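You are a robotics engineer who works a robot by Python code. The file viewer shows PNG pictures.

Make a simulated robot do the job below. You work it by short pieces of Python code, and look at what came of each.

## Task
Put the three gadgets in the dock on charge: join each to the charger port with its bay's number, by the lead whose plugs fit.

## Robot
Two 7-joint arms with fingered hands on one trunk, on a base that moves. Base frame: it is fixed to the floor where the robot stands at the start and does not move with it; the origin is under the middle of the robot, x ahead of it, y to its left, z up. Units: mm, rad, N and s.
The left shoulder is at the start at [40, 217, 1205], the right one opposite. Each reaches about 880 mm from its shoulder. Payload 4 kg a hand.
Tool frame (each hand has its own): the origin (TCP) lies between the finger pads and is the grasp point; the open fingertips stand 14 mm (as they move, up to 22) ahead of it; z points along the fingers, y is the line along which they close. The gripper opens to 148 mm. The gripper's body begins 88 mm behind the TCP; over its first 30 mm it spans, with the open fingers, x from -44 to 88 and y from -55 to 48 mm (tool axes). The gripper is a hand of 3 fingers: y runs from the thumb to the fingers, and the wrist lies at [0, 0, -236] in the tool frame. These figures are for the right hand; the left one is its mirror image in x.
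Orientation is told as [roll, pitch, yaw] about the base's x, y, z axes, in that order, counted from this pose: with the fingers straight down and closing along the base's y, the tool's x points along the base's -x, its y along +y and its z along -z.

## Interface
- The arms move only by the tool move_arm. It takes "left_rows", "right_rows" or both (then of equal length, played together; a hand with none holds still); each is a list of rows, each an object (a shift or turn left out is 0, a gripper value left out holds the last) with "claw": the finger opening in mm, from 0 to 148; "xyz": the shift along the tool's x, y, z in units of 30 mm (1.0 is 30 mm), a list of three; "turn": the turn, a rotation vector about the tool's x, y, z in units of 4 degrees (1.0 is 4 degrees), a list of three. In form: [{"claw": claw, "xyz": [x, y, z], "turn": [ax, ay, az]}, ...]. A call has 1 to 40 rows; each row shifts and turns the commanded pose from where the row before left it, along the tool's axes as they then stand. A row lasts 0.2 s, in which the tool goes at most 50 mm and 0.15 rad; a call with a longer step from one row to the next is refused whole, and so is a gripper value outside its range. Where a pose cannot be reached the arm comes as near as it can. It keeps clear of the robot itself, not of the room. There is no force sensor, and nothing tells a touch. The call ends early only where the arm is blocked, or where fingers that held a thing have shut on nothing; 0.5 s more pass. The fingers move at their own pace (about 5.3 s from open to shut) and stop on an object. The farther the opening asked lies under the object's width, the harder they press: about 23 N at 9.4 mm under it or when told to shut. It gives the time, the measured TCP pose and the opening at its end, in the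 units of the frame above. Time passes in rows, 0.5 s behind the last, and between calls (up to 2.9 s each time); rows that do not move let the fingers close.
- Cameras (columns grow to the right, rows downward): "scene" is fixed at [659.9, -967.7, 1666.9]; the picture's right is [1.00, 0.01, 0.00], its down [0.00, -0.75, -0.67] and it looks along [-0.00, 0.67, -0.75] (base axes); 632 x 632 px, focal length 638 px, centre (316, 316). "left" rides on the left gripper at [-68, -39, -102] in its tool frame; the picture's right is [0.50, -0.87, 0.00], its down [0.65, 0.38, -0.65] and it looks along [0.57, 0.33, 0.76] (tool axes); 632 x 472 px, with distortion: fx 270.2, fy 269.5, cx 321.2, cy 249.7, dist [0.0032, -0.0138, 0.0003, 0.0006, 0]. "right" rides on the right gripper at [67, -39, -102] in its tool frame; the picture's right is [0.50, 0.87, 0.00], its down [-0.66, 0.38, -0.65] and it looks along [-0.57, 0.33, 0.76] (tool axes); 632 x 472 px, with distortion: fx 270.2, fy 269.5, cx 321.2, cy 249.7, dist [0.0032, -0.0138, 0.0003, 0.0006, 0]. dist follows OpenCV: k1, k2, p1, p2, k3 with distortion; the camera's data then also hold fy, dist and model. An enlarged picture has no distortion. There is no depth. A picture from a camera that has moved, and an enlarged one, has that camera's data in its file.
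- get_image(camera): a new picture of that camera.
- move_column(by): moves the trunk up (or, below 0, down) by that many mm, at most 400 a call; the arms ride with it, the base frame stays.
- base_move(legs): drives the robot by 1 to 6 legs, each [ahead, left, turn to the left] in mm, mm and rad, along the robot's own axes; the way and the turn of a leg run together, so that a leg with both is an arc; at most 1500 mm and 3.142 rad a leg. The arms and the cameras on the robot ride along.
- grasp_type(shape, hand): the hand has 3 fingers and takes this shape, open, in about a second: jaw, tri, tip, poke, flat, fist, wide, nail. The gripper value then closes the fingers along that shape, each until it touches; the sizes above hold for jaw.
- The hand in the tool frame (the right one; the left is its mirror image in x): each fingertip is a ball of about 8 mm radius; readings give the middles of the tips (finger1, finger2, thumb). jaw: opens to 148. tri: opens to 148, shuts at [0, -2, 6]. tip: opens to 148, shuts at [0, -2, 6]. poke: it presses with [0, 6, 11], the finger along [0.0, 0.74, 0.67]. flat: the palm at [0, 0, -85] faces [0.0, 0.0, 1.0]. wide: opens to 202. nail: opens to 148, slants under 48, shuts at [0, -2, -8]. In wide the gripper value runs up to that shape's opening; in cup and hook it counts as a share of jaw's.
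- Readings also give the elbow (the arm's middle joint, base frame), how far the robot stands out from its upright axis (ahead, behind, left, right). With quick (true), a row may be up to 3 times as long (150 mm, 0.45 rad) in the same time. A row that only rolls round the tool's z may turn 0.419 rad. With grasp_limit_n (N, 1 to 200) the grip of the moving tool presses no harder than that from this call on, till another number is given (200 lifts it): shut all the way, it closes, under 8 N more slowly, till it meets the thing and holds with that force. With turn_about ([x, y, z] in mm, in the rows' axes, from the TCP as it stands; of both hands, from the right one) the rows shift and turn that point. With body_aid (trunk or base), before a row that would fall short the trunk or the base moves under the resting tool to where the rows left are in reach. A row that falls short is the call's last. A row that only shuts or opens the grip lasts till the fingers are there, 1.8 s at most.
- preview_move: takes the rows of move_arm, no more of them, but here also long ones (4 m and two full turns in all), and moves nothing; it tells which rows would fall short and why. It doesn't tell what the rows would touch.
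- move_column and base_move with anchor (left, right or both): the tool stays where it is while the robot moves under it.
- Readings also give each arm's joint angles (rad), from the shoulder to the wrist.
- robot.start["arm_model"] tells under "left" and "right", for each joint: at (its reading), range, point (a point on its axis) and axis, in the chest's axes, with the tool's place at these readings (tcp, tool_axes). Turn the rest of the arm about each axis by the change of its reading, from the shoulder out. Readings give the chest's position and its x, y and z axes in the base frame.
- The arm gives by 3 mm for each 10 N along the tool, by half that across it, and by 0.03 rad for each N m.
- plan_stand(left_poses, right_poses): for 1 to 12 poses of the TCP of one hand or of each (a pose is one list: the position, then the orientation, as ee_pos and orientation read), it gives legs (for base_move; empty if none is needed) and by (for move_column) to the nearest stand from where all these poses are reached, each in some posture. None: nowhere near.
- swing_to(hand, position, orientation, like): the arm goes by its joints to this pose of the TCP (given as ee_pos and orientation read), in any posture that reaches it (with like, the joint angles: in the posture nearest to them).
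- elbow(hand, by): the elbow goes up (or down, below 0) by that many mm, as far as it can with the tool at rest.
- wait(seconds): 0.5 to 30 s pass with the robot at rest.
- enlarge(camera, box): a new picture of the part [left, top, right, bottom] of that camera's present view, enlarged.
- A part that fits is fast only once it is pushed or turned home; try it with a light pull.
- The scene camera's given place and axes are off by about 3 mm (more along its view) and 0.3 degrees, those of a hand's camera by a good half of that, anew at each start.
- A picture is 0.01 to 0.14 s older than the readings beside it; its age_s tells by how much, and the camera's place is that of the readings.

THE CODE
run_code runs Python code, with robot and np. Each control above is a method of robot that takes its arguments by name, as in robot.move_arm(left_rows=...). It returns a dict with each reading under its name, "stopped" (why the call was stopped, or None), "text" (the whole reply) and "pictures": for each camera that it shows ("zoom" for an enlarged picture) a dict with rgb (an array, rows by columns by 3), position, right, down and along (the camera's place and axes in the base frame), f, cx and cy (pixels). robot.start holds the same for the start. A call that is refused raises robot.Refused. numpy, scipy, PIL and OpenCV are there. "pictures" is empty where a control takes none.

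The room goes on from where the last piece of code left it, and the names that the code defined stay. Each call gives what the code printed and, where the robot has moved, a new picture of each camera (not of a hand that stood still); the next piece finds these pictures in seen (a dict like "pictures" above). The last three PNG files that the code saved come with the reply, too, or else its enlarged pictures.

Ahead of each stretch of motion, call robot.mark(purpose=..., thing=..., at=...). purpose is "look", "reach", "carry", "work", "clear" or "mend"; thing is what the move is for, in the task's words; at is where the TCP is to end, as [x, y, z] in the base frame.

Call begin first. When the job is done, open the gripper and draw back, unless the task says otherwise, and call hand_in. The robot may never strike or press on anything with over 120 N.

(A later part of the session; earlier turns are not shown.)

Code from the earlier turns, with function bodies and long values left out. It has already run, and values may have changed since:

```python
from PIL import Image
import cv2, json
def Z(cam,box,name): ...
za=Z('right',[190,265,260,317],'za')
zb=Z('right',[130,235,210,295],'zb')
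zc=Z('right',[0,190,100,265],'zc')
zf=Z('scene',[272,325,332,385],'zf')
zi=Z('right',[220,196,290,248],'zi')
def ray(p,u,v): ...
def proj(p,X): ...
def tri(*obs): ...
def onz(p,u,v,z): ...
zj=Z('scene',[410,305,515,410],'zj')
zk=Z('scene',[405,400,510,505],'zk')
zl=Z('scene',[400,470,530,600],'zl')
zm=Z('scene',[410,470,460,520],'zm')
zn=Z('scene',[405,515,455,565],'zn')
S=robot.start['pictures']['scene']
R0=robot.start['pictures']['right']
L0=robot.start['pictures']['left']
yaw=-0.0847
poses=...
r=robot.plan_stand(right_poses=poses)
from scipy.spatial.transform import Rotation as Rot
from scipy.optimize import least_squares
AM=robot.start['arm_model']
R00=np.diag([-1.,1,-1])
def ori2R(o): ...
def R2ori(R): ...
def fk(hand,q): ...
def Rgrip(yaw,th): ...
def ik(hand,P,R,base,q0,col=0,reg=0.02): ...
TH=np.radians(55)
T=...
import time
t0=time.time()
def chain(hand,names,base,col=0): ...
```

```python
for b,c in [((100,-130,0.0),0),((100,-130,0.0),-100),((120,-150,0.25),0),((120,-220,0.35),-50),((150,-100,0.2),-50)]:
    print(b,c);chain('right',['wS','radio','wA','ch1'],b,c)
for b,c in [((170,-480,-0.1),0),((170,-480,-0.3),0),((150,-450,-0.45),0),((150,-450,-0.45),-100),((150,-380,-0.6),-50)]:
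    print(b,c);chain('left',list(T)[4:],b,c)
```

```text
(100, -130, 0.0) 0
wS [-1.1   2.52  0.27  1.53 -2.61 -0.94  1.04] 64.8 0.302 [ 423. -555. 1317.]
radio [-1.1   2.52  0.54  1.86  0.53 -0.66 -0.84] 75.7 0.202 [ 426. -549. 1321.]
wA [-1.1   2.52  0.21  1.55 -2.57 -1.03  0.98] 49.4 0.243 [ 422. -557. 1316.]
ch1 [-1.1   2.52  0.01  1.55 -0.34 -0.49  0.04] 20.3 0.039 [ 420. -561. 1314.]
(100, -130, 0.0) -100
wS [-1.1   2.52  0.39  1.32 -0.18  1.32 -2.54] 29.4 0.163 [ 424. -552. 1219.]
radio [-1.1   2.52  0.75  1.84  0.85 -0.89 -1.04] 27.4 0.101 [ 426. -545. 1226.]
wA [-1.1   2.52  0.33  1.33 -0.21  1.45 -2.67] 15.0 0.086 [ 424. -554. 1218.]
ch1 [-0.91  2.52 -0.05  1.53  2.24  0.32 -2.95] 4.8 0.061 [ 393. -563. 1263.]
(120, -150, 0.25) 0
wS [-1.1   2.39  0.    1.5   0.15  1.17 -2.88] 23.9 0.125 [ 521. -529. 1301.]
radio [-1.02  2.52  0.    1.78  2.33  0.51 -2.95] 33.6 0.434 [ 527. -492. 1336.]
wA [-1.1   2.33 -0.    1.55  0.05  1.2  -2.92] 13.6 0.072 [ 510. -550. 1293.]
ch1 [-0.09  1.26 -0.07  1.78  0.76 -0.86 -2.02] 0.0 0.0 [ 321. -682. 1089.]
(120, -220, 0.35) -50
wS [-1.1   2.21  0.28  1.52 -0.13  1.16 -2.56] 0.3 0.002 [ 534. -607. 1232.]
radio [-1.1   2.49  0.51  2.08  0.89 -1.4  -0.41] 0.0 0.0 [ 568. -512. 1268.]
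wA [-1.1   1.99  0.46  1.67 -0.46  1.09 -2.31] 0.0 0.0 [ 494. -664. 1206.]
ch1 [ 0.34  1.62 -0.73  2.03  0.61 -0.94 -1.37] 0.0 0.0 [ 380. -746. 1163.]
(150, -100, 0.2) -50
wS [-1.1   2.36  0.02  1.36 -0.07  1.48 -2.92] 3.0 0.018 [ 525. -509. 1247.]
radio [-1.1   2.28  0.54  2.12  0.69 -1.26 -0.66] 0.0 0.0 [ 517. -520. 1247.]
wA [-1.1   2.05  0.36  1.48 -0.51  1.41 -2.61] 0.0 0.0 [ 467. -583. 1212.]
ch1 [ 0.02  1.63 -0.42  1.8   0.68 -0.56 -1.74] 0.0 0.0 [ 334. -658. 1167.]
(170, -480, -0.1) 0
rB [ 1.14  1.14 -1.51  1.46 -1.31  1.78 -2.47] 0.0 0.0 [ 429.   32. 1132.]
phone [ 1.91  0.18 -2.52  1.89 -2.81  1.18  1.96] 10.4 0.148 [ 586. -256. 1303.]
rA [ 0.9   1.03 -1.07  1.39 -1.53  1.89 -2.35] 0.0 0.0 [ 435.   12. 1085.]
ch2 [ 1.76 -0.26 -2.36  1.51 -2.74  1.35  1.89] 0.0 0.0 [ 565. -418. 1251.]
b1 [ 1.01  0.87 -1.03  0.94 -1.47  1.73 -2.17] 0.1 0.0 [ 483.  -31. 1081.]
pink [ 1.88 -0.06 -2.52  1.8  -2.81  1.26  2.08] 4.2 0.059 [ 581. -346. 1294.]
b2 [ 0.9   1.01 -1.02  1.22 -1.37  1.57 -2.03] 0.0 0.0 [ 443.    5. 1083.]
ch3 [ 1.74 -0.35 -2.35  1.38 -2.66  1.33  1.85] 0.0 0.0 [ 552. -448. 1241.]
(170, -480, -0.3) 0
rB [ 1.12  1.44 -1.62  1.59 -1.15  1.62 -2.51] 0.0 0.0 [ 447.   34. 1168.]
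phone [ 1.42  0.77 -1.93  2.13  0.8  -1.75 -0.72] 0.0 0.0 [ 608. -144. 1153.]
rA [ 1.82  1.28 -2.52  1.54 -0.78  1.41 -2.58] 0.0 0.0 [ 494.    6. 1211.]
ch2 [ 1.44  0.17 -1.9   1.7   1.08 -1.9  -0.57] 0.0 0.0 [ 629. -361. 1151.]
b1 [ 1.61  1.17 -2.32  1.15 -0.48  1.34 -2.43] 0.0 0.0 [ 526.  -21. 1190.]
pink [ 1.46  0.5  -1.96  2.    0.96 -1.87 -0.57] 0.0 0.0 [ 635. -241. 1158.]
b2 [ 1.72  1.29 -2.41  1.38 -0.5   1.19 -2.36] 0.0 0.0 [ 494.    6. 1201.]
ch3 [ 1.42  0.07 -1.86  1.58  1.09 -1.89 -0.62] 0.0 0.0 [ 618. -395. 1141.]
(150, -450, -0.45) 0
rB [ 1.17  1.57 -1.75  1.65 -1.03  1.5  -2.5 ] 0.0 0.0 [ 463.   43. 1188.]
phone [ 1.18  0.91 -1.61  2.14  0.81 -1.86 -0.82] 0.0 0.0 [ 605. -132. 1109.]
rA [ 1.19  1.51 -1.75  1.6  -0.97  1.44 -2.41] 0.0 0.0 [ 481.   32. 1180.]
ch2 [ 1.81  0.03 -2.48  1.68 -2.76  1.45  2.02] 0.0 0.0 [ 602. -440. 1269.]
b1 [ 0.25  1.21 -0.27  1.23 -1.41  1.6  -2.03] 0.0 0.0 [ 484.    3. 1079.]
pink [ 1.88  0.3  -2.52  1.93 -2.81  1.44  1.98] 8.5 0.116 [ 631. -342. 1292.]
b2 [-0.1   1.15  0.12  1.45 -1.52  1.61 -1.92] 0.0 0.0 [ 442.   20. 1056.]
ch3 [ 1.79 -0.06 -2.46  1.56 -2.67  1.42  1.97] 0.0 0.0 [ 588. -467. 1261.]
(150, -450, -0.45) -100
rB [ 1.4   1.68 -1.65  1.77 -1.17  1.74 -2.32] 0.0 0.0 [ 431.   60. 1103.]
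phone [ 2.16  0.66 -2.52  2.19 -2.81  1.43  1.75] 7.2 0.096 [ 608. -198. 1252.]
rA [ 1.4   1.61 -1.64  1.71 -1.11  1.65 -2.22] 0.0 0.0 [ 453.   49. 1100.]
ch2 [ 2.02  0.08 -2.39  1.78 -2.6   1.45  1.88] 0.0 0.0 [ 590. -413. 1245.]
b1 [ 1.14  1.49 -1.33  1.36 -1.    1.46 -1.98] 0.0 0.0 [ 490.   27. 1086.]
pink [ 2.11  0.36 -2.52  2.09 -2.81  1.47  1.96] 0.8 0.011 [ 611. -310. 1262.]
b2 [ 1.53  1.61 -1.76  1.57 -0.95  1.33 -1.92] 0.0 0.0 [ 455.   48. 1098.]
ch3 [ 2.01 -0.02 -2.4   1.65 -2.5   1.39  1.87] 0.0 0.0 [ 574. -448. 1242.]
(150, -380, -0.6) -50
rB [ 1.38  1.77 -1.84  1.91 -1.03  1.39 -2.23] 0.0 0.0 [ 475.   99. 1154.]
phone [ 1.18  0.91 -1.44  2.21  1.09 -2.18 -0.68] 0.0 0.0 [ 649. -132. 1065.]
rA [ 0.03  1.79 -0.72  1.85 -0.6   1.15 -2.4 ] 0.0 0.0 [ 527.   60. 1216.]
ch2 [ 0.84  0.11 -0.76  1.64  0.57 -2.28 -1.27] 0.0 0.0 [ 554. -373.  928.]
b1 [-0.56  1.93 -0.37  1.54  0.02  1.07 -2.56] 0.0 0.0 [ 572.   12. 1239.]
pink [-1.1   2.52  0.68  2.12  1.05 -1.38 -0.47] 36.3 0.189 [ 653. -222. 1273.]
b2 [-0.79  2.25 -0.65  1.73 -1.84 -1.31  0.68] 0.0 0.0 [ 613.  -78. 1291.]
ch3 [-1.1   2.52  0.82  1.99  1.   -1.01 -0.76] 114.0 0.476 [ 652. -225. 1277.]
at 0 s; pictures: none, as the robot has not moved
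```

```python
def ik2(hand,P,R,base,q0,col=0,reg=0.05,zel=None):
    Rb=Rot.from_euler('z',base[2]).as_matrix()
    c=np.array([base[0],base[1],1204+col])+Rb@np.array([7,-3,0])
    Pc=Rb.T@(np.array(P)-c);Rc=Rb.T@R
    rg=np.array(AM[hand]['range'])
    def f(q):
        p,r,pts=fk(hand,q)
        mg=np.minimum(q-rg[:,0],rg[:,1]-q)
        return np.r_[(p-Pc)/30,Rot.from_matrix(r@Rc.T).as_rotvec()*6,reg*(q-q0),0.1*np.maximum(0,0.45-mg)]
    s=least_squares(f,np.clip(q0,rg[:,0]+.06,rg[:,1]-.06),bounds=(rg[:,0]+.05,rg[:,1]-.05),max_nfev=40)
    p,r,pts=fk(hand,s.x)
    return s.x,np.linalg.norm(p-Pc),np.linalg.norm(Rot.from_matrix(r@Rc.T).as_rotvec()),Rb@pts[3]+c
def chain(hand,names,base,col=0,TH=TH):
    q=np.array(AM[hand]['at'])
    Rb=Rot.from_euler('z',base[2]).as_matrix()
    p,r,_=fk(hand,q);P=Rb@p+np.array([base[0],base[1],1204+col]);ya=base[2]-np.pi/2;th=0
    for n in names:
        P1,y1=T[n];mx=0
        for s in np.linspace(0,1,13)[1:]:
            q1,e,er,el=ik2(hand,P+(np.array(P1)-P)*s,Rgrip(ya+(y1-ya)*s,th+(TH-th)*s**2),base,q,col)
            mx=max(mx,np.abs(q1-q).max());q=q1
        P=np.array(P1,float);ya=y1;th=TH
        print(' ',n,q,round(e,1),round(er,3),el.round(),round(mx,2))
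for b,c in [((100,-200,0.0),-180),((120,-250,0.25),-180),((120,-320,0.35),-150),((150,-420,0.0),-180)]:
    print(b,c);chain('right',['wS','radio','wA','ch1'],b,c)
for b,c in [((170,-500,-0.0),-180),((170,-480,-0.2),-180),((150,-500,-0.3),-180)]:
    print(b,c);chain('left',list(T)[4:],b,c)
```

```text
(100, -200, 0.0) -180
  wS [-1.1   2.52  0.7   1.32 -0.36  1.35 -2.25] 16.7 0.115 [ 426. -616. 1145.] 0.66
  radio [-1.1   2.52  1.02  1.86  1.08 -1.02 -1.22] 33.2 0.174 [ 426. -611. 1153.] 0.96
  wA [-1.1   2.52  0.65  1.32 -0.4   1.5  -2.36] 2.2 0.016 [ 426. -617. 1144.] 0.33
  ch1 [-0.77  2.4   0.33  1.73  0.84 -0.49 -1.29] 0.0 0.0 [ 354. -658. 1204.] 0.27
(120, -250, 0.25) -180
  wS [-1.06  2.2   0.77  1.53 -0.54  1.27 -2.02] 0.0 0.0 [ 491. -671. 1121.] 0.64
  radio [-1.02  2.52  0.91  2.    1.29 -1.5  -0.81] 0.0 0.0 [ 527. -572. 1174.] 0.26
  wA [-0.83  2.24  0.41  1.7  -0.33  1.2  -2.2 ] 0.0 0.0 [ 469. -673. 1166.] 0.31
  ch1 [-0.37  2.2  -0.04  2.06  0.78 -0.75 -1.08] 0.0 0.0 [ 389. -711. 1215.] 0.18
(120, -320, 0.35) -150
  wS [-1.1   2.17  0.77  1.66 -0.5   1.03 -1.89] 0.0 0.0 [ 530. -710. 1138.] 0.71
  radio [-1.1   2.52  0.95  2.01  1.29 -1.6  -0.68] 6.5 0.045 [ 568. -595. 1181.] 0.24
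  wA [-0.86  2.23  0.4   1.82 -0.21  0.94 -2.13] 0.0 0.0 [ 513. -708. 1188.] 0.26
  ch1 [-0.44  2.15  0.02  2.2   0.79 -1.04 -0.87] 0.0 0.0 [ 443. -760. 1224.] 0.19
(150, -420, 0.0) -180
  wS [-1.1   2.52  0.98  1.92 -0.36  0.46 -1.55] 79.9 0.282 [ 476. -831. 1152.] 0.67
  radio [-1.1   2.52  1.14  2.06 -2.58  0.8   1.55] 137.1 0.574 [ 476. -830. 1156.] 0.82
  wA [-1.1   2.52  0.98  1.96 -0.37  0.52 -1.57] 57.7 0.22 [ 476. -831. 1152.] 0.86
  ch1 [-1.1   2.52  1.04  2.06 -2.76  1.39  1.38] 2.9 0.019 [ 476. -831. 1154.] 1.15
(170, -500, -0.0) -180
  rB [ 1.58  1.09 -1.55  1.47 -1.36  2.15 -2.39] 0.0 0.0 [ 409.   25. 1027.] 0.25
  phone [ 1.93  0.47 -1.95  2.02 -2.79  1.46  1.31] 0.0 0.0 [ 532. -145. 1136.] 0.47
  rA [ 1.73  1.01 -1.8   1.4  -1.16  1.97 -2.33] 0.0 0.0 [ 430.    8. 1053.] 0.66
  ch2 [ 2.03 -0.16 -2.03  1.59 -2.52  1.41  1.51] 0.0 0.0 [ 537. -369. 1173.] 0.69
  b1 [ 1.64  0.83 -1.7   0.93 -1.1   1.82 -2.13] 0.0 0.0 [ 479.  -34. 1040.] 0.97
  pink [ 2.08  0.15 -2.12  1.89 -2.64  1.35  1.58] 0.0 0.0 [ 538. -257. 1191.] 0.53
  b2 [ 1.67  0.98 -1.72  1.22 -1.04  1.65 -1.98] 0.0 0.0 [ 438.    3. 1044.] 0.7
  ch3 [ 2.01 -0.25 -2.    1.47 -2.49  1.42  1.46] 0.0 0.0 [ 530. -403. 1163.] 0.62
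(170, -480, -0.2) -180
  rB [ 1.57  1.39 -1.54  1.67 -1.29  2.03 -2.27] 0.0 0.0 [ 417.   51. 1025.] 0.25
  phone [ 2.13  0.57 -2.21  2.16 -2.78  1.46  1.53] 0.0 0.0 [ 563. -158. 1181.] 0.64
  rA [ 1.93  1.3  -2.01  1.61 -1.1   1.83 -2.21] 0.0 0.0 [ 440.   37. 1056.] 0.59
  ch2 [ 2.09 -0.03 -2.13  1.71 -2.51  1.46  1.61] 0.0 0.0 [ 564. -376. 1193.] 0.7
  b1 [ 1.75  1.17 -1.82  1.23 -1.01  1.63 -1.98] 0.0 0.0 [ 482.    9. 1047.] 0.67
  pink [ 2.13  0.3  -2.19  2.02 -2.68  1.48  1.64] 0.0 0.0 [ 576. -257. 1199.] 0.51
  b2 [ 1.84  1.3  -1.9   1.46 -0.98  1.52 -1.87] 0.0 0.0 [ 445.   35. 1049.] 0.59
  ch3 [ 2.07 -0.12 -2.11  1.59 -2.47  1.47  1.57] 0.0 0.0 [ 557. -409. 1183.] 0.61
(150, -500, -0.3) -180
  rB [ 1.65  1.52 -1.62  1.6  -1.35  2.15 -2.39] 0.0 0.0 [ 409.   25. 1027.] 0.28
  phone [ 2.17  0.76 -2.26  2.2  -2.81  1.46  1.45] 0.0 0.0 [ 554. -152. 1167.] 0.6
  rA [ 2.07  1.43 -2.13  1.55 -1.19  1.96 -2.3 ] 0.0 0.0 [ 431.   13. 1047.] 0.5
  ch2 [ 2.1   0.14 -2.18  1.8  -2.56  1.49  1.62] 0.0 0.0 [ 571. -376. 1195.] 0.68
  b1 [ 1.84  1.28 -1.94  1.14 -1.02  1.73 -2.09] 0.0 0.0 [ 480.  -19. 1049.] 0.63
  pink [ 2.12  0.49 -2.21  2.09 -2.74  1.53  1.56] 0.0 0.0 [ 578. -250. 1185.] 0.51
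  b2 [ 1.99  1.41 -2.05  1.38 -1.02  1.62 -1.97] 0.0 0.0 [ 439.    9. 1046.] 0.52
  ch3 [ 2.09  0.04 -2.17  1.69 -2.5   1.48  1.61] 0.0 0.0 [ 563. -413. 1191.] 0.61
at 0 s; pictures: none, as the robot has not moved
```

```python
def chain2(hand,names,base,col,q,TH=TH):
    q=np.array(q,float);P,ya=T[names[0]];P=np.array(P,float)
    for n in names:
        P1,y1=T[n];mx=0
        for s in np.linspace(0,1,13)[1:]:
            q1,e,er,el=ik2(hand,P+(np.array(P1)-P)*s,Rgrip(ya+(y1-ya)*s,TH),base,q,col)
            mx=max(mx,np.abs(q1-q).max());q=q1
        P=np.array(P1,float);ya=y1
        print(' ',n,q,round(e,1),round(er,3),el.round(),round(mx,2))
for b,c in [((100,-270,0.0),-180),((80,-200,0.0),-180),((100,-220,0.0),-120),((170,-500,0),-180)]:
  for qq in ([1.6,1,-1.6,1.4,-1.3,1.8,-2.0],[1.6,1,-1.6,1.4,-1.8,-1.8,0.0]):
    print(b,c);chain2('right',['wS','radio','wA','ch1'],b,c,qq,np.radians(52))
```

```text
(100, -270, 0.0) -180
  wS [ 1.57  0.55 -1.51  1.15 -1.21  1.65 -1.83] 0.0 0.0 [ 469. -654. 1029.] 0.45
  radio [ 1.97  0.27 -2.04  1.61 -2.52  1.32  1.3 ] 0.0 0.0 [ 477. -560. 1155.] 0.37
  wA [ 1.65  0.67 -1.65  1.38 -1.07  1.51 -1.79] 0.0 0.0 [ 445. -693. 1048.] 0.57
  ch1 [ 1.9   0.92 -1.92  1.78 -2.54  1.14  0.9 ] 0.0 0.0 [ 375. -762. 1095.] 0.32
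(100, -270, 0.0) -180
  wS [ 1.95  0.42 -2.39  1.15 -2.68 -1.44  1.76] 0.0 0.0 [ 467. -617. 1135.] 1.7
  radio [ 2.04  0.23 -2.15  1.61 -2.44  1.22  1.39] 0.0 0.0 [ 471. -547. 1177.] 0.51
  wA [ 1.65  0.67 -1.65  1.38 -1.07  1.51 -1.79] 0.0 0.0 [ 445. -693. 1048.] 0.57
  ch1 [ 1.9   0.92 -1.92  1.78 -2.54  1.14  0.9 ] 0.0 0.0 [ 375. -762. 1095.] 0.33
(80, -200, 0.0) -180
  wS [ 1.6   0.58 -1.57  0.94 -1.25  1.87 -2.11] 0.0 0.0 [ 444. -592. 1036.] 0.46
  radio [ 1.91  0.44 -1.96  1.61 -2.56  1.29  1.15] 0.0 0.0 [ 448. -549. 1131.] 0.36
  wA [ 1.65  0.72 -1.66  1.19 -1.14  1.75 -2.03] 0.0 0.0 [ 416. -636. 1046.] 0.46
  ch1 [ 1.8   1.   -1.79  1.6  -2.4   1.03  0.65] 0.0 0.0 [ 339. -710. 1070.] 0.31
(80, -200, 0.0) -180
  wS [ 1.88  0.48 -2.33  0.94 -2.66 -1.72  1.84] 0.0 0.0 [ 446. -568. 1108.] 1.8
  radio [ 2.01  0.4  -2.13  1.61 -2.47  1.16  1.27] 0.0 0.0 [ 442. -536. 1159.] 1.64
  wA [ 1.67  0.72 -1.7   1.19 -1.1   1.73 -2.04] 0.0 0.0 [ 416. -636. 1051.] 0.5
  ch1 [ 1.85  1.   -1.86  1.6  -2.38  1.    0.68] 0.0 0.0 [ 338. -709. 1079.] 0.32
(100, -220, 0.0) -120
  wS [ 1.48  0.62 -1.54  1.11 -1.22  1.67 -2.  ] 0.0 0.0 [ 456. -626. 1060.] 0.38
  radio [ 1.88  0.39 -2.09  1.69 -2.68  1.27  1.38] 0.0 0.0 [ 478. -551. 1178.] 0.4
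  wA [ 1.55  0.75 -1.68  1.33 -1.09  1.54 -1.96] 0.0 0.0 [ 431. -664. 1078.] 0.74
  ch1 [ 1.7   1.02 -1.82  1.73 -2.6   1.02  0.87] 0.0 0.0 [ 356. -735. 1106.] 0.38
(100, -220, 0.0) -120
  wS [ 1.85  0.49 -2.41  1.11 -2.71 -1.47  1.65] 0.0 0.0 [ 467. -592. 1156.] 1.6
  radio [ 1.94  0.35 -2.2   1.69 -2.62  1.19  1.48] 0.0 0.0 [ 476. -539. 1198.] 0.33
  wA [ 1.55  0.75 -1.68  1.33 -1.09  1.54 -1.96] 0.0 0.0 [ 431. -664. 1078.] 0.75
  ch1 [ 1.7   1.02 -1.82  1.73 -2.6   1.02  0.87] 0.0 0.0 [ 356. -735. 1106.] 0.38
(170, -500, 0) -180
  wS [ 1.53  0.21 -1.44  1.37 -1.3   1.2  -1.2 ] 0.0 0.0 [ 576. -764. 1017.] 0.8
  radio [ 1.95 -0.29 -1.94  1.26 -2.45  1.56  1.31] 0.0 0.0 [ 533. -586. 1144.] 0.35
  wA [ 2.11  0.08 -2.38  1.58 -2.54 -0.8   1.53] 0.0 0.0 [ 536. -725. 1196.] 0.35
  ch1 [ 2.15  0.33 -2.2   2.02 -2.59  1.38  1.6 ] 0.0 0.0 [ 516. -814. 1206.] 0.26
(170, -500, 0) -180
  wS [ 2.04  0.02 -2.38  1.37 -2.57 -0.91  1.65] 0.0 0.0 [ 547. -706. 1174.] 1.57
  radio [ 1.97 -0.3  -1.96  1.26 -2.43  1.54  1.32] 0.0 0.0 [ 531. -584. 1147.] 0.24
  wA [ 2.11  0.08 -2.38  1.58 -2.54 -0.8   1.53] 0.0 0.0 [ 536. -725. 1196.] 0.35
  ch1 [ 2.15  0.33 -2.2   2.02 -2.59  1.38  1.6 ] 0.0 0.0 [ 516. -814. 1206.] 0.26
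at 0 s; pictures: none, as the robot has not moved
```

```python
robot.mark(purpose='reach',thing='white lead, small plug',at=[660,-346,900])
r=robot.base_move(legs=[[80,-202,0.0]])
print(r['text'])
ST=r
def camtool(r,hand):
    p=r['pictures'][hand];R=ori2R(r[hand+'_orientation'])
    return R.T@(p['position']-np.array(r[hand+'_ee_pos'])),np.round(R.T@np.stack([p['right'],p['down'],p['along']],1),4)
np.set_printoptions(precision=4)
for h in('left','right'):
    print(camtool(robot.start,h))
    if h in r['pictures']: print(camtool(r,h))
np.set_printoptions(precision=2)
```

```text
clock: 2.6
left_ee_pos: [534.1, -187.9, 1164.8]
left_orientation: [-0.001, 0.001, 0.0]
left_opening: 148.0
left_shape: jaw
left_fingertips: [[-71.0, 40.8, 5.9], [70.9, 41.6, 6.1], [-0.5, -82.3, 5.4]]
left_joint angles: [2.025, 0.25, -1.576, 1.593, -1.815, 2.047, -0.892]
left_elbow: [449.4, 77.8, 1363.6]
right_ee_pos: [469.4, -548.8, 1194.4]
right_orientation: [0.002, 0.001, 0.0]
right_opening: 147.9
right_shape: jaw
right_fingertips: [[71.5, 41.0, 6.6], [-70.9, 40.7, 6.3], [-0.3, -82.5, 5.9]]
right_joint angles: [-0.311, 2.269, 0.564, 1.887, -1.468, 1.813, 1.606]
right_elbow: [222.5, -690.1, 1432.0]
trunk travel left (down, up): [-375.0, 130.0]
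robot x, y, heading: [81.5, -202.4, 0.002]
stands out: [547.0, 276.0, 334.0, 568.0]
chest position: [85.7, -201.8, 1204.2]
chest axes: [[1.0, 0.0004, -0.0037], [-0.0004, 1.0, 0.0005], [0.0037, -0.0005, 1.0]]
(array([ -68.0417,  -39.2346, -102.4928]), array([[ 0.4999,  0.6549,  0.5668],
       [-0.8661,  0.3777,  0.3275],
       [ 0.0005, -0.6546,  0.756 ]]))
(array([  66.3239,  -37.6317, -100.6418]), array([[ 0.4989, -0.6554, -0.5671],
       [ 0.8667,  0.3786,  0.3248],
       [ 0.0017, -0.6535,  0.7569]]))
at 3 s; pictures: scene, right, left
```

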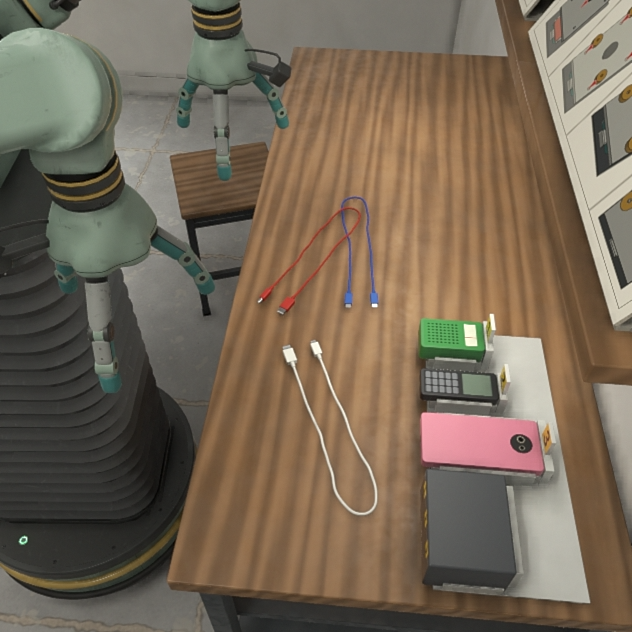

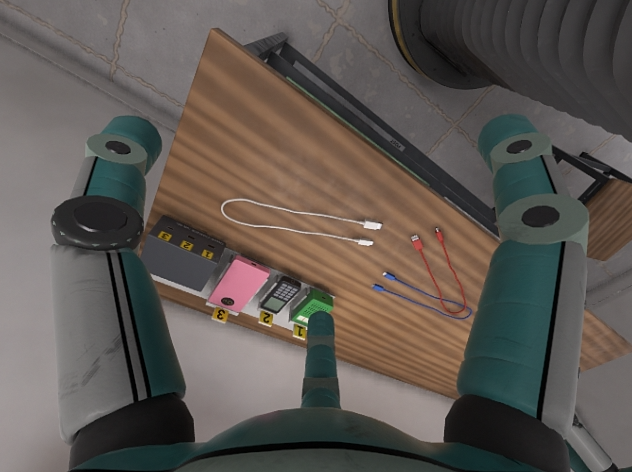

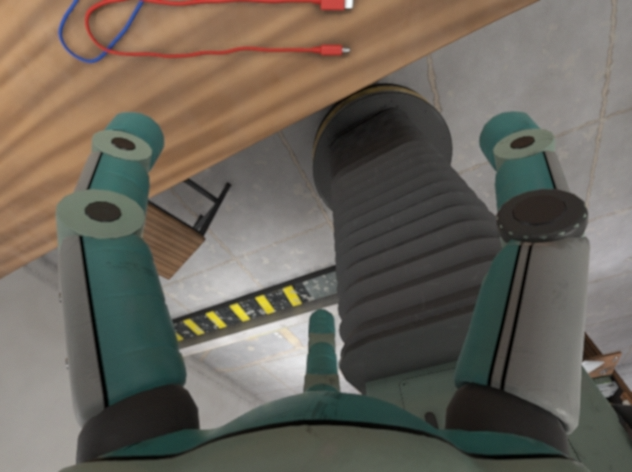

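```python
ST['pictures']=seen
np.set_printoptions(precision=4)
for h in('left','right'): print(camtool(ST,h))
np.set_printoptions(precision=2)
ST1=ST
b1=Z('right',[140,205,240,280],'b1')
b2=Z('right',[205,245,335,342],'b2')
b3=Z('right',[345,212,455,294],'b3')
```

```text
(array([ -67.4981,  -39.4019, -101.9282]), array([[ 0.4994,  0.6556,  0.5663],
       [-0.8664,  0.3766,  0.3281],
       [ 0.0018, -0.6545,  0.756 ]]))
(array([  67.3027,  -38.0947, -102.7091]), array([[ 0.4997, -0.6543, -0.5677],
       [ 0.8662,  0.3791,  0.3255],
       [ 0.002 , -0.6543,  0.7563]]))
at 3 s; pictures: b1.png, b2.png, b3.png
```

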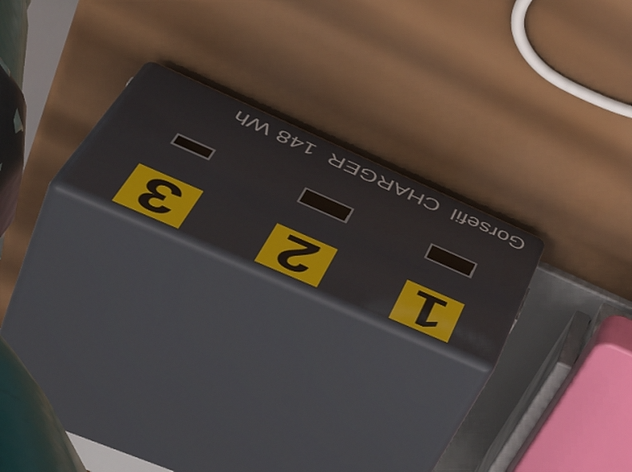

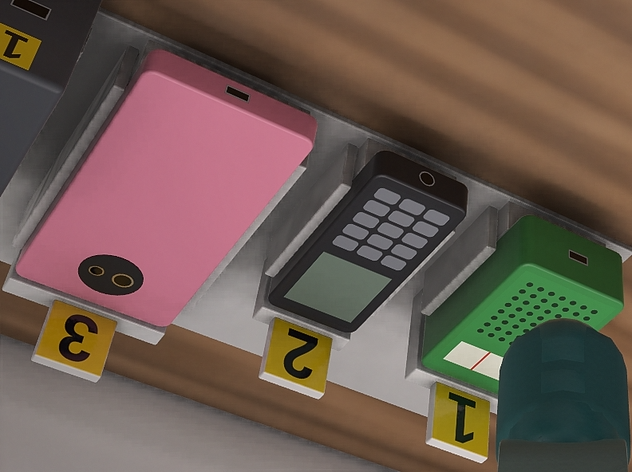

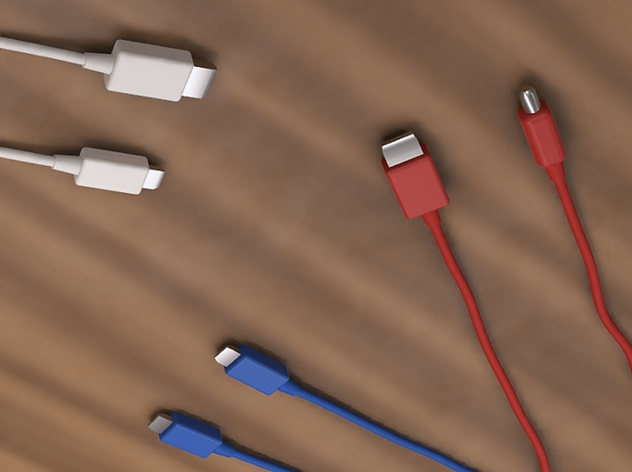

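```python
from scipy.ndimage import map_coordinates, gaussian_filter
def ZZ(cam,box): return robot.enlarge(camera=cam,box=[float(b) for b in box])['pictures']['zoom']
b4=ZZ('right',[195,245,300,324]); b5=ZZ('right',[245,265,350,344])
s_plugs=ZZ('scene',[250,270,355,375])
def refine_line(img,a,b,wd=4,t0=0.15,t1=0.85,ridge=False,n=24):
    a=np.array(a,float);b=np.array(b,float);d=(b-a)/np.linalg.norm(b-a);nn=np.array([-d[1],d[0]])
    ss=np.arange(-wd,wd+.01,0.1);P=[]
    for t in np.linspace(t0,t1,n):
        c=a+(b-a)*t;pts=c[None]+ss[:,None]*nn
        v=np.stack([map_coordinates(img[...,k],[pts[:,1],pts[:,0]],order=3,mode='nearest',prefilter=False) for k in range(3)],1)
        g=v.min(1) if ridge else np.linalg.norm(np.gradient(v,axis=0),axis=1)
        P.append(c+ss[np.argmax(g)]*nn)
    P=np.array(P,np.float32)
    vx,vy,x0,y0=cv2.fitLine(P,cv2.DIST_HUBER,0.3,0.001,0.001).ravel()
    return np.array([vy,-vx,-(vy*x0-vx*y0)],float)
def quad(p,C,wd=4,ridge=False,t0=.15,t1=.85):
    img=gaussian_filter(p['rgb'].astype(float),(0.6,0.6,0));C=np.array(C,float)
    for w in (wd,min(wd,2)):
        L=[refine_line(img,C[i],C[(i+1)%4],w,t0,t1,ridge) for i in range(4)]
        C=np.array([(lambda x:x[:2]/x[2])(np.cross(L[i-1],L[i])) for i in range(4)])
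    return C
def blob(p,c,rad,dark=True):
    g=p['rgb'].astype(float).mean(2);c=np.array(c,float)
    yy,xx=np.mgrid[:g.shape[0],:g.shape[1]]
    for _ in range(4):
        m=(xx-c[0])**2+(yy-c[1])**2<rad**2;v=g[m]
        lo,hi=np.percentile(v,[5,90]);w=np.clip(((hi-v) if dark else (v-lo))/(hi-lo)*2-0.5,0,1)
        c=np.array([(xx[m]*w).sum(),(yy[m]*w).sum()])/w.sum()
    return c
OBS=[]  # view, pic, name, uv
VIEWS={'S':('scene',S,None),'R0':('right',R0,robot.start),'R1':('right',ST1['pictures']['right'],ST1)}
dbg={}
def add(view,p,name,uv):
    global OBS
    OBS=[o for o in OBS if not(o[0]==view and o[2]==name)]
    OBS.append((view,p,name,np.array(uv,float)))
def addq(view,p,name,C,**k):
    Q=quad(p,C,**k)
    for i in range(4): add(view,p,name+str(i),Q[i])
    return Q
def show(p,name,extra=None,crop=None,sc=2):
    im=cv2.resize(p['rgb'],None,fx=sc,fy=sc,interpolation=cv2.INTER_CUBIC)
    pts=[o[3] for o in OBS if o[1] is p]+([] if extra is None else list(extra))
    for u in pts: cv2.circle(im,(int(round((u[0]+.5)*sc-.5)),int(round((u[1]+.5)*sc-.5))),2,(0,255,255),-1)
    if crop: im=im[crop[1]*sc:crop[3]*sc,crop[0]*sc:crop[2]*sc]
    Image.fromarray(im).save(name+'.png')
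# order for upright quads, seen from the front: top-left(+y), top-right(-y), bottom-right, bottom-left
addq('R1',b1,'L3',[(179,228),(112,200),(139,164),(203,191)])
addq('R1',b1,'L2',[(316,286),(255,260),(277,223),(336,249)])
addq('R1',b1,'L1',[(446,341),(389,316),(407,280),(464,304)])
addq('R0',zc,'L3',[(249,246),(174,217),(221,184),(294,212)])
addq('S',zm,'L1',[(199,129),(204,288),(182,363),(177,205)],wd=3)
addq('S',zn,'L3',[(282,309),(288,493),(264,560),(259,377)],wd=3)
addq('R1',b1,'c3',[(208,159),(171,143),(177,134),(214,150)],wd=2,ridge=True)
addq('R1',b1,'c2',[(346,222),(298,201),(305,188),(353,209)],wd=2,ridge=True)
addq('R1',b1,'c1',[(470,277),(425,257),(431,244),(476,263)],wd=2,ridge=True)
addq('R0',zc,'c3',[(312,183),(269,166),(280,157),(322,174)],wd=2.5,ridge=True)
addq('R0',za,'ra',[(348,242),(306,225),(311,211),(352,227)],wd=2.5,ridge=True)
addq('R0',zb,'pk',[(127,166),(80,148),(86,136),(133,154)],wd=2.5,ridge=True)
# flat quads: front-left, front-right, back-right, back-left
addq('S',zj,'RL',[(325,116),(335,244),(406,249),(393,121)])
addq('S',zj,'SC',[(314,414),(322,536),(495,548),(482,426)])
for nm,a,b in [('d00',(112,110),(363,331)),('d06',(116,219),(219,277)),('d76',(286,231),(159,368)),('d70',(278,122),(298,418))]:
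    add('S',zj,nm,blob(zj,a,10));add('R0',za,nm,blob(za,b,9))
show(b1,'d1');show(b4,'d2');show(b5,'d3')
```

```text
at 3 s; pictures: d1.png, d2.png, d3.png
```

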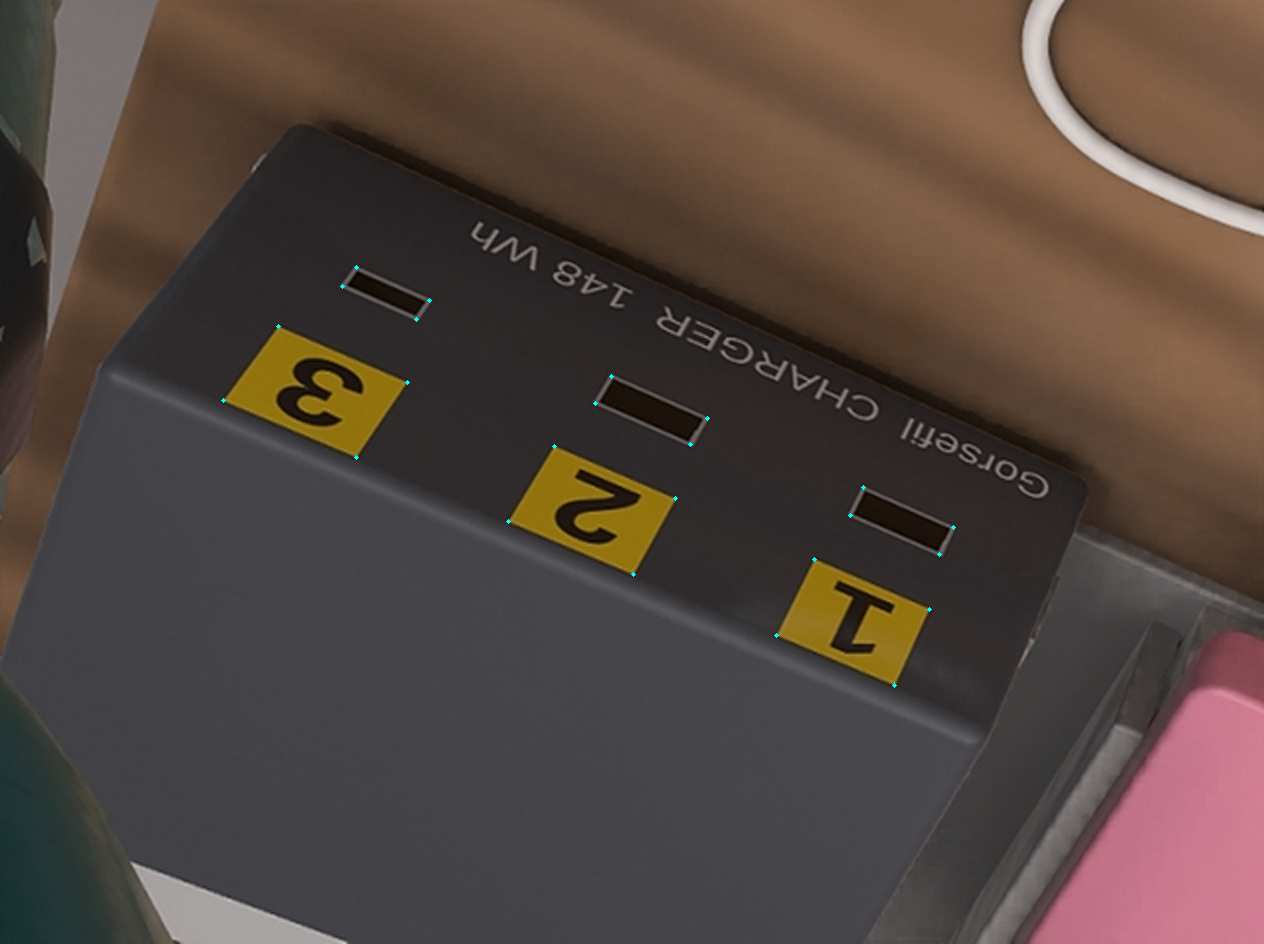

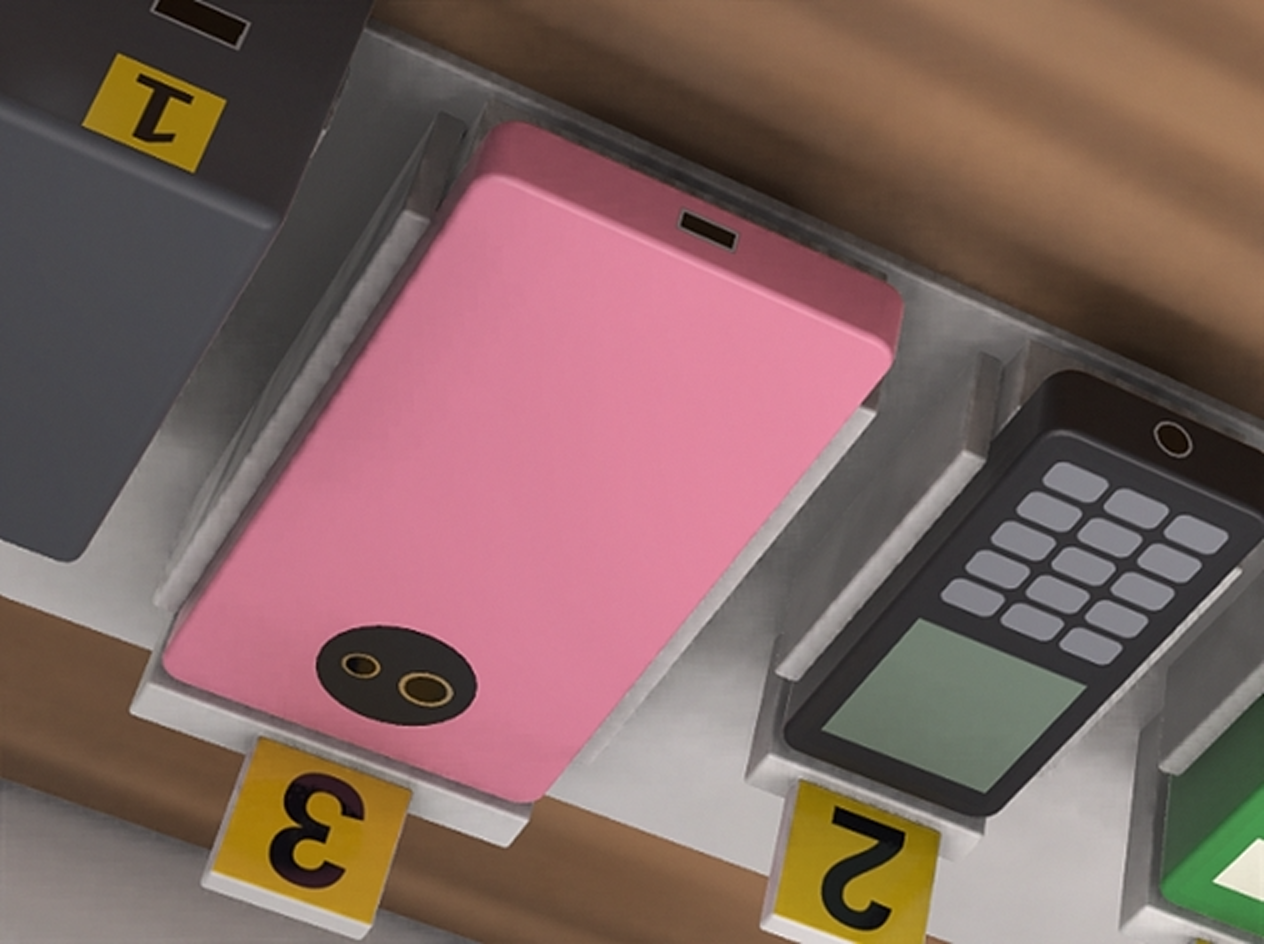

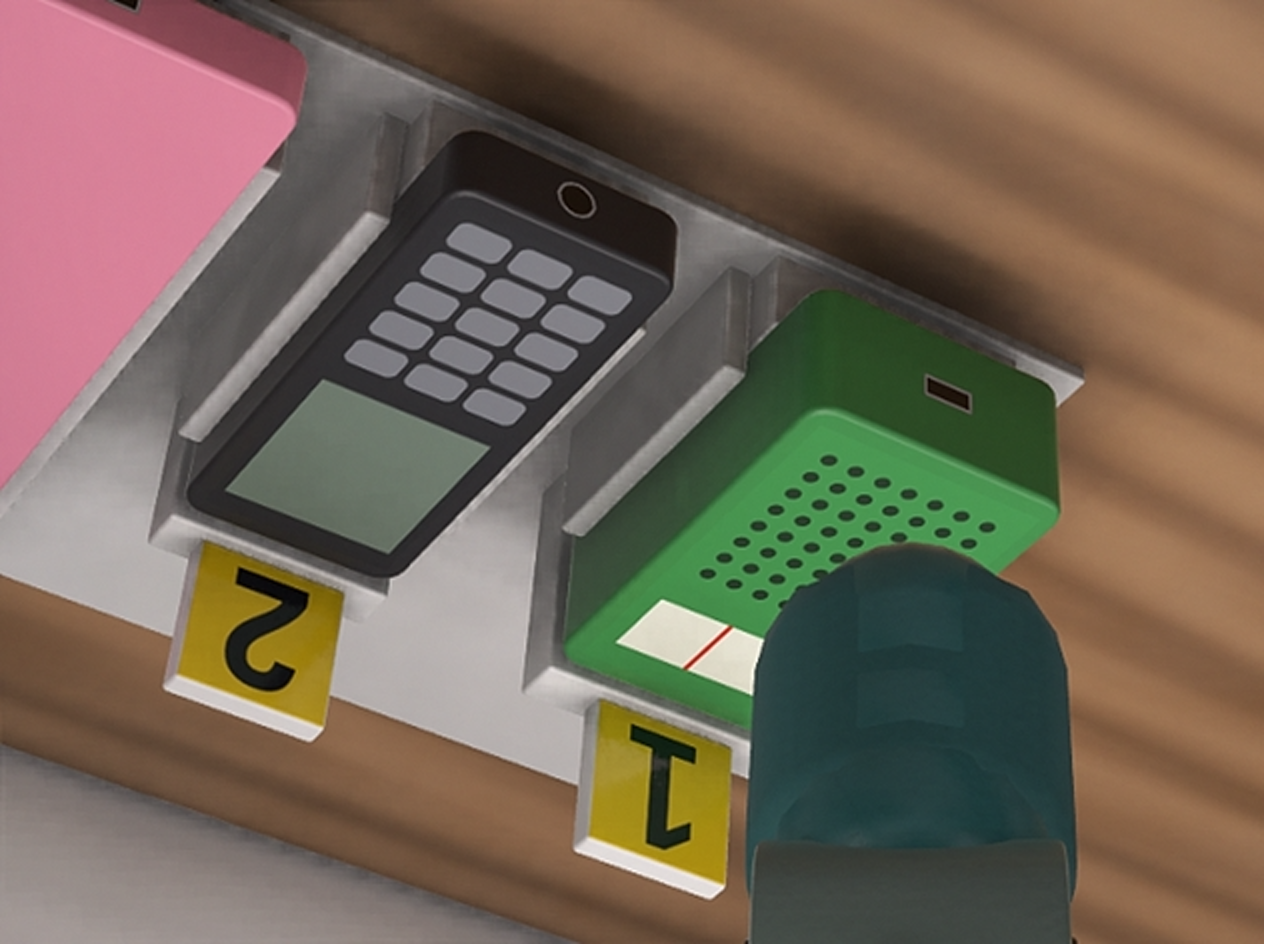

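```python
def ring(p,c,r0,r1):
    img=gaussian_filter(p['rgb'].astype(float).mean(2),0.6);c=np.array(c,float);P=[]
    for a in np.linspace(0,2*np.pi,48,endpoint=False):
        rr=np.arange(r0,r1,0.1);d=np.array([np.cos(a),np.sin(a)]);pts=c+rr[:,None]*d
        v=map_coordinates(img,[pts[:,1],pts[:,0]],order=3,prefilter=False);P.append(pts[np.argmax(v)])
    e=cv2.fitEllipse(np.array(P,np.float32));return np.array(e[0]),e[1]
h=lambda L:[(a/2-.25,b/2-.25) for a,b in L]
addq('R1',b4,'pk',h([(733,251),(678,229),(684,209),(738,232)]),wd=2,ridge=True)
addq('R1',b5,'ra',h([(970,413),(925,394),(926,374),(971,394)]),wd=2,ridge=True)
addq('R1',b5,'SC',h([(491,447),(324,380),(226,491),(388,553)]))
for nm,a in [('d00',(987,527)),('d06',(828,460)),('d76',(707,574))]: add('R1',b5,nm,blob(b5,h([a])[0],5.5))
add('R1',b5,'ph',ring(b5,h([(576,199)])[0],5,13)[0]);add('R0',zb,'ph',ring(zb,(474,297),8,19)[0]);add('S',zj,'ph',(58,473))
add('R0',za,'RL0',(292,445.5));add('R0',za,'RL1',(130,388.5));add('R0',za,'RL2',(107.5,423))
def keyc(p,c):
    g=gaussian_filter(p['rgb'].astype(float).mean(2),0.7);u,v=int(c[0]),int(c[1])
    w=g[max(v-45,0):v+45,max(u-45,0):u+45];thr=(g[v,u]+np.percentile(w,15))/2
    n,lab,st,cen=cv2.connectedComponentsWithStats((g>thr).astype(np.uint8),connectivity=4)
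    return cen[lab[v,u]]
for nm,a,b,c in [('k00',(109,417),(496,361),(600,294)),('k02',(112,501),(401,326),(478,243)),('k42',(274,513),(361,405),(376,358)),('k40',(268,428),(454,439),(494,406))]:
    ks=keyc(zj,a),keyc(zb,b),keyc(b5,h([c])[0]);print(nm,ks)
    add('S',zj,nm,ks[0]);add('R0',zb,nm,ks[1]);add('R1',b5,nm,ks[2])
PTS={};CAM={};MNT={}
def axes(p):
    U,_,Vt=np.linalg.svd(np.stack([p['right'],p['down'],p['along']],1));return U@Vt
def nrm(p,uv): return np.array([(uv[0]+.5-p['cx'])/p['f'],(uv[1]+.5-p['cy'])/p.get('fy',p['f'])])
NOM={'right':np.array([67.3,-38.9,-102.]),'left':np.array([-67.6,-39.,-102.])}
def nomR(h):
    s=1 if h=='right' else -1;c=0.7562;sn=np.sqrt(1-c*c)
    al=np.array([-s*sn*.866025,sn*.5,c]);ri=np.array([.5,s*.866025,0]);return np.stack([ri,np.cross(al,ri),al],1)
from scipy.sparse import lil_matrix
def BA(verbose=True):
    cnt={}
    for o in OBS: cnt.setdefault(o[2],[]).append(o)
    names=[n for n in cnt if len(cnt[n])>1];ob=[o for n in names for o in cnt[n]]
    vs=[v for v in VIEWS if any(o[0]==v for o in ob)]
    X0=np.array([PTS[n] if n in PTS else tri(*[(o[1],*o[3]) for o in cnt[n]])[0] for n in names])
    vi=np.array([vs.index(o[0]) for o in ob]);pi=np.array([names.index(o[2]) for o in ob])
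    N=np.array([nrm(o[1],o[3]) for o in ob]);W=np.array([min(o[1]['f'],3830 if o[0]=='S' else 1620)/0.5 for o in ob])
    C0=np.array([VIEWS[v][1]['position'] for v in vs]);A0=np.array([axes(VIEWS[v][1]) for v in vs])
    nv=len(vs)
    def unpack(x):
        m=x[:12].reshape(2,6);d=x[12:12+6*nv].reshape(nv,6);X=X0+x[12+6*nv:].reshape(-1,3)
        C=C0+np.einsum('vij,vj->vi',A0,d[:,:3]);A=A0@Rot.from_rotvec(d[:,3:]/1000).as_matrix()
        return m,d,X,C,A
    def f(x):
        m,d,X,C,A=unpack(x)
        c=np.einsum('oji,oj->oi',A[vi],X[pi]-C[vi]);e=(c[:,:2]/c[:,2:]-N)*W[:,None]
        e=e/(1+(e/3)**2)**0.25
        pr=[(m/np.array([1.7]*3+[3]*3)).ravel()]
        for i,v in enumerate(vs):
            k=VIEWS[v][0]
            pr.append(d[i]/np.array([3,3,5,5,5,5]) if k=='scene' else (d[i]-m[int(k=='left')])/np.array([.5]*3+[1.2]*3))
        ex=[]
        ix=lambda n:X[names.index(n)]
        for a,b in [('c10','c20'),('L10','L31'),('L13','L32'),('d00','d06'),('d06','d76'),('RL1','d06'),('SC0','SC3'),('k02','k42')]:
            if a in names and b in names: ex.append((ix(a)[2]-ix(b)[2])/0.15)
        return np.r_[e.ravel(),np.concatenate(pr),ex]
    s=least_squares(f,np.zeros(12+6*nv+3*len(names)),method='lm')
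    m,d,X,C,A=unpack(s.x)
    for n,x in zip(names,X):PTS[n]=x
    for i,v in enumerate(vs):CAM[v]=(C[i],A[i])
    MNT['right'],MNT['left']=m
    e=np.linalg.norm(s.fun[:2*len(ob)].reshape(-1,2),axis=1)*.5
    if verbose:
        print('rms',np.sqrt((e**2).mean()),'worst',[(ob[i][0],ob[i][2],round(e[i],1)) for i in np.argsort(-e)[:6]])
        print('mounts',m)
        for i,v in enumerate(vs):print(v,d[i])
BA()
for n in PTS: print(n,PTS[n])
```

```text
k00 (array([108.67, 416.51]), array([496.15, 361.83]), array([299.37, 147.26]))
k02 (array([111.63, 501.13]), array([401.04, 325.45]), array([239.03, 121.09]))
k42 (array([274.29, 513.25]), array([360.54, 405.65]), array([187.63, 178.67]))
k40 (array([268.42, 428.28]), array([453.13, 439.63]), array([246.82, 203.05]))
rms 0.40611975951096024 worst [('S', 'L13', np.float64(2.5)), ('R1', 'L13', np.float64(1.9)), ('R1', 'L12', np.float64(1.3)), ('S', 'L12', np.float64(0.6)), ('R1', 'pk0', np.float64(0.4)), ('S', 'ph', np.float64(0.4))]
mounts [[ 0.36  0.71  0.04  2.44 -1.1   0.74]
 [ 0.    0.    0.    0.    0.    0.  ]]
S [-0.97  2.28 -0.56 -4.66 -1.59 -5.11]
R0 [ 0.37  0.69 -0.    2.59 -1.19  0.4 ]
R1 [ 0.37  0.8   0.08  2.69 -1.18  1.19]
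L30 [ 787.49 -669.69  935.74]
L31 [ 786.13 -687.09  935.67]
L32 [ 786.07 -687.07  919.06]
L33 [ 787.45 -669.8   918.95]
L10 [ 793.41 -594.29  935.64]
L11 [ 792.07 -611.59  935.55]
L12 [ 791.97 -611.93  918.43]
L13 [ 793.79 -593.8   919.13]
c30 [ 786.74 -673.26  907.23]
c31 [ 786.01 -683.5   907.14]
c32 [ 785.86 -683.46  902.87]
c33 [ 786.78 -673.32  902.74]
ra0 [ 812.98 -338.53  912.24]
ra1 [ 812.46 -348.66  912.  ]
ra2 [ 812.5  -348.67  907.52]
ra3 [ 812.8  -338.58  907.97]
pk0 [ 799.6  -510.54  904.83]
pk1 [ 799.4  -520.94  904.22]
pk2 [ 798.83 -520.91  900.03]
pk3 [ 799.49 -510.56  900.21]
RL0 [ 880.77 -328.31  925.18]
RL1 [ 877.62 -369.88  925.  ]
RL2 [ 894.79 -371.25  924.96]
SC0 [ 868.41 -411.82  911.05]
SC1 [ 865.64 -447.54  911.04]
SC2 [ 906.12 -450.82  911.01]
SC3 [ 908.91 -415.07  911.04]
d00 [ 827.   -326.89  924.96]
d06 [ 824.22 -362.46  924.96]
d76 [ 865.97 -365.86  924.96]
d70 [ 868.74 -330.32  925.02]
ph [ 806.43 -424.56  902.91]
k00 [ 818.9  -413.2   910.91]
k02 [ 816.97 -438.14  910.9 ]
k42 [ 855.31 -441.28  910.92]
k40 [ 857.24 -416.32  910.94]
at 3 s; pictures: none, as the robot has not moved
```

```python
OBS=[o for o in OBS if not(o[0]=='S' and o[2] in('L12','L13'))];PTS.pop('L12');PTS.pop('L13');BA()
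def cor(view,p):
    C,A=CAM[view];q=dict(p);q['position']=C;q['right'],q['down'],q['along']=A.T;return q
for nm,ps,pr,L in [('wA',zf,zi,[((116,265),(395,130)),((213,241),(390,195)),((263,368),(263,177)),((163,394),(265,115))]),('wS',zf,zi,[((406,197),(383,310)),((482,179),(380,352)),((529,292),(268,335)),((453,311),(270,294))])]:
    print(nm,[tri((cor('S',ps),*a),(cor('R0',pr),*b)) for a,b in L])
def pose(hand,st=None):
    st=st or ST
    return np.array(st[hand+'_ee_pos'],float),ori2R(st[hand+'_orientation'])
def rows_from(poses,claws=None):
    rows=[]
    for i in range(1,len(poses)):
        (P0,Ra),(P1,Rb)=poses[i-1],poses[i]
        row={'xyz':(Ra.T@(P1-P0)/30).tolist(),'turn':(Rot.from_matrix(Ra.T@Rb).as_rotvec()/np.radians(4)).tolist()}
        if claws is not None:
            c=claws if np.isscalar(claws) else claws[i-1]
            if c is not None: row['claw']=float(c)
        rows.append(row)
    return rows
def ease(n):
    s=np.linspace(0,1,n+1);return 0.5*s+0.5*(3*s**2-2*s**3)
def line(P0,Ra,P1,Rb,n):
    rv=Rot.from_matrix(Ra.T@Rb).as_rotvec()
    return [(P0+(np.array(P1)-P0)*s,Ra@Rot.from_rotvec(rv*s).as_matrix()) for s in ease(n)]
def brief(hand):
    print('t',ST['clock'],'stop',ST['stopped'],'pos',ST[hand+'_ee_pos'],'ori',ST[hand+'_orientation'],'open',ST[hand+'_opening'],'\n tips',ST[hand+'_fingertips'],'q',ST[hand+'_joint angles'],'el',ST[hand+'_elbow'],'chest',ST['chest position'])
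def go(hand,rows,**k):
    global ST
    ST=robot.move_arm(**{hand+'_rows':rows},**k);brief(hand);return ST
P,R=pose('left')
rows=rows_from(line(P,R,[495,100,1160],Rgrip(-2.1,TH),12),37)
print(robot.preview_move(left_rows=rows)['text'])
robot.mark(purpose='reach',thing='red lead',at=[495,100,980])
go('left',rows)
robot.mark(purpose='reach',thing='white lead, small plug',at=[660,-346,900])
ST=robot.move_column(by=-180);brief('left');brief('right')
```

```text
rms 0.16431159964087366 worst [('R1', 'pk0', np.float64(0.4)), ('R0', 'pk0', np.float64(0.4)), ('S', 'ph', np.float64(0.4)), ('R0', 'ph', np.float64(0.4)), ('R1', 'ra2', np.float64(0.3)), ('R0', 'ra2', np.float64(0.3))]
mounts [[ 0.31  0.63  0.08  1.63 -0.63  1.2 ]
 [ 0.    0.    0.    0.    0.    0.  ]]
S [-0.94  1.96 -0.86 -4.49 -1.68 -5.02]
R0 [ 0.32  0.62  0.02  1.65 -0.76  0.89]
R1 [ 0.34  0.69  0.15  1.87 -0.61  1.69]
wA [(array([ 602.45, -346.4 ,  880.94]), [0.03, 0.03]), (array([ 616.92, -341.71,  881.39]), [0.32, 0.32]), (array([ 625.18, -365.73,  881.8 ]), [0.42, 0.42]), (array([ 610.8 , -370.55,  881.86]), [0.61, 0.61])]
wS [(array([ 645.63, -332.03,  880.41]), [0.4, 0.4]), (array([ 656.94, -328.25,  880.02]), [0.24, 0.24]), (array([ 664.01, -350.68,  880.86]), [0.06, 0.06]), (array([ 652.94, -354.29,  881.15]), [0.38, 0.38])]
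every row is in reach
left fingertips at the last pose, as now bent (base frame): [[564.0, 80.0, 1124.0], [442.0, 152.0, 1124.0], [467.0, 55.0, 1225.0]]
t 6.3 stop None pos [493.3, 99.7, 1160.7] ori [-0.957, 0.004, -0.526] open 36.5 
 tips [[-23.1, 13.1, 5.9], [22.5, 12.6, 5.6], [0.2, -26.9, 6.3]] q [1.719, 1.073, -1.489, 1.386, -1.447, 2.379, -2.4] el [318.5, 324.0, 1237.1] chest [84.7, -200.7, 1203.1]
t 9.3 stop None pos [491.7, 100.4, 981.4] ori [-0.957, 0.004, -0.524] open 36.5 
 tips [[-23.1, 13.1, 5.9], [22.5, 12.6, 5.6], [0.2, -26.9, 6.3]] q [1.73, 1.073, -1.503, 1.386, -1.438, 2.375, -2.4] el [320.1, 325.4, 1062.1] chest [85.5, -200.6, 1024.9]
t 9.3 stop None pos [469.3, -548.3, 1016.6] ori [0.002, 0.001, -0.002] open 147.9 
 tips [[71.5, 41.0, 6.6], [-70.9, 40.7, 6.3], [-0.3, -82.5, 5.9]] q [-0.312, 2.271, 0.564, 1.883, -1.468, 1.815, 1.602] el [222.9, -686.1, 1254.2] chest [85.5, -200.6, 1024.9]
at 9 s; pictures: scene, right, left
```

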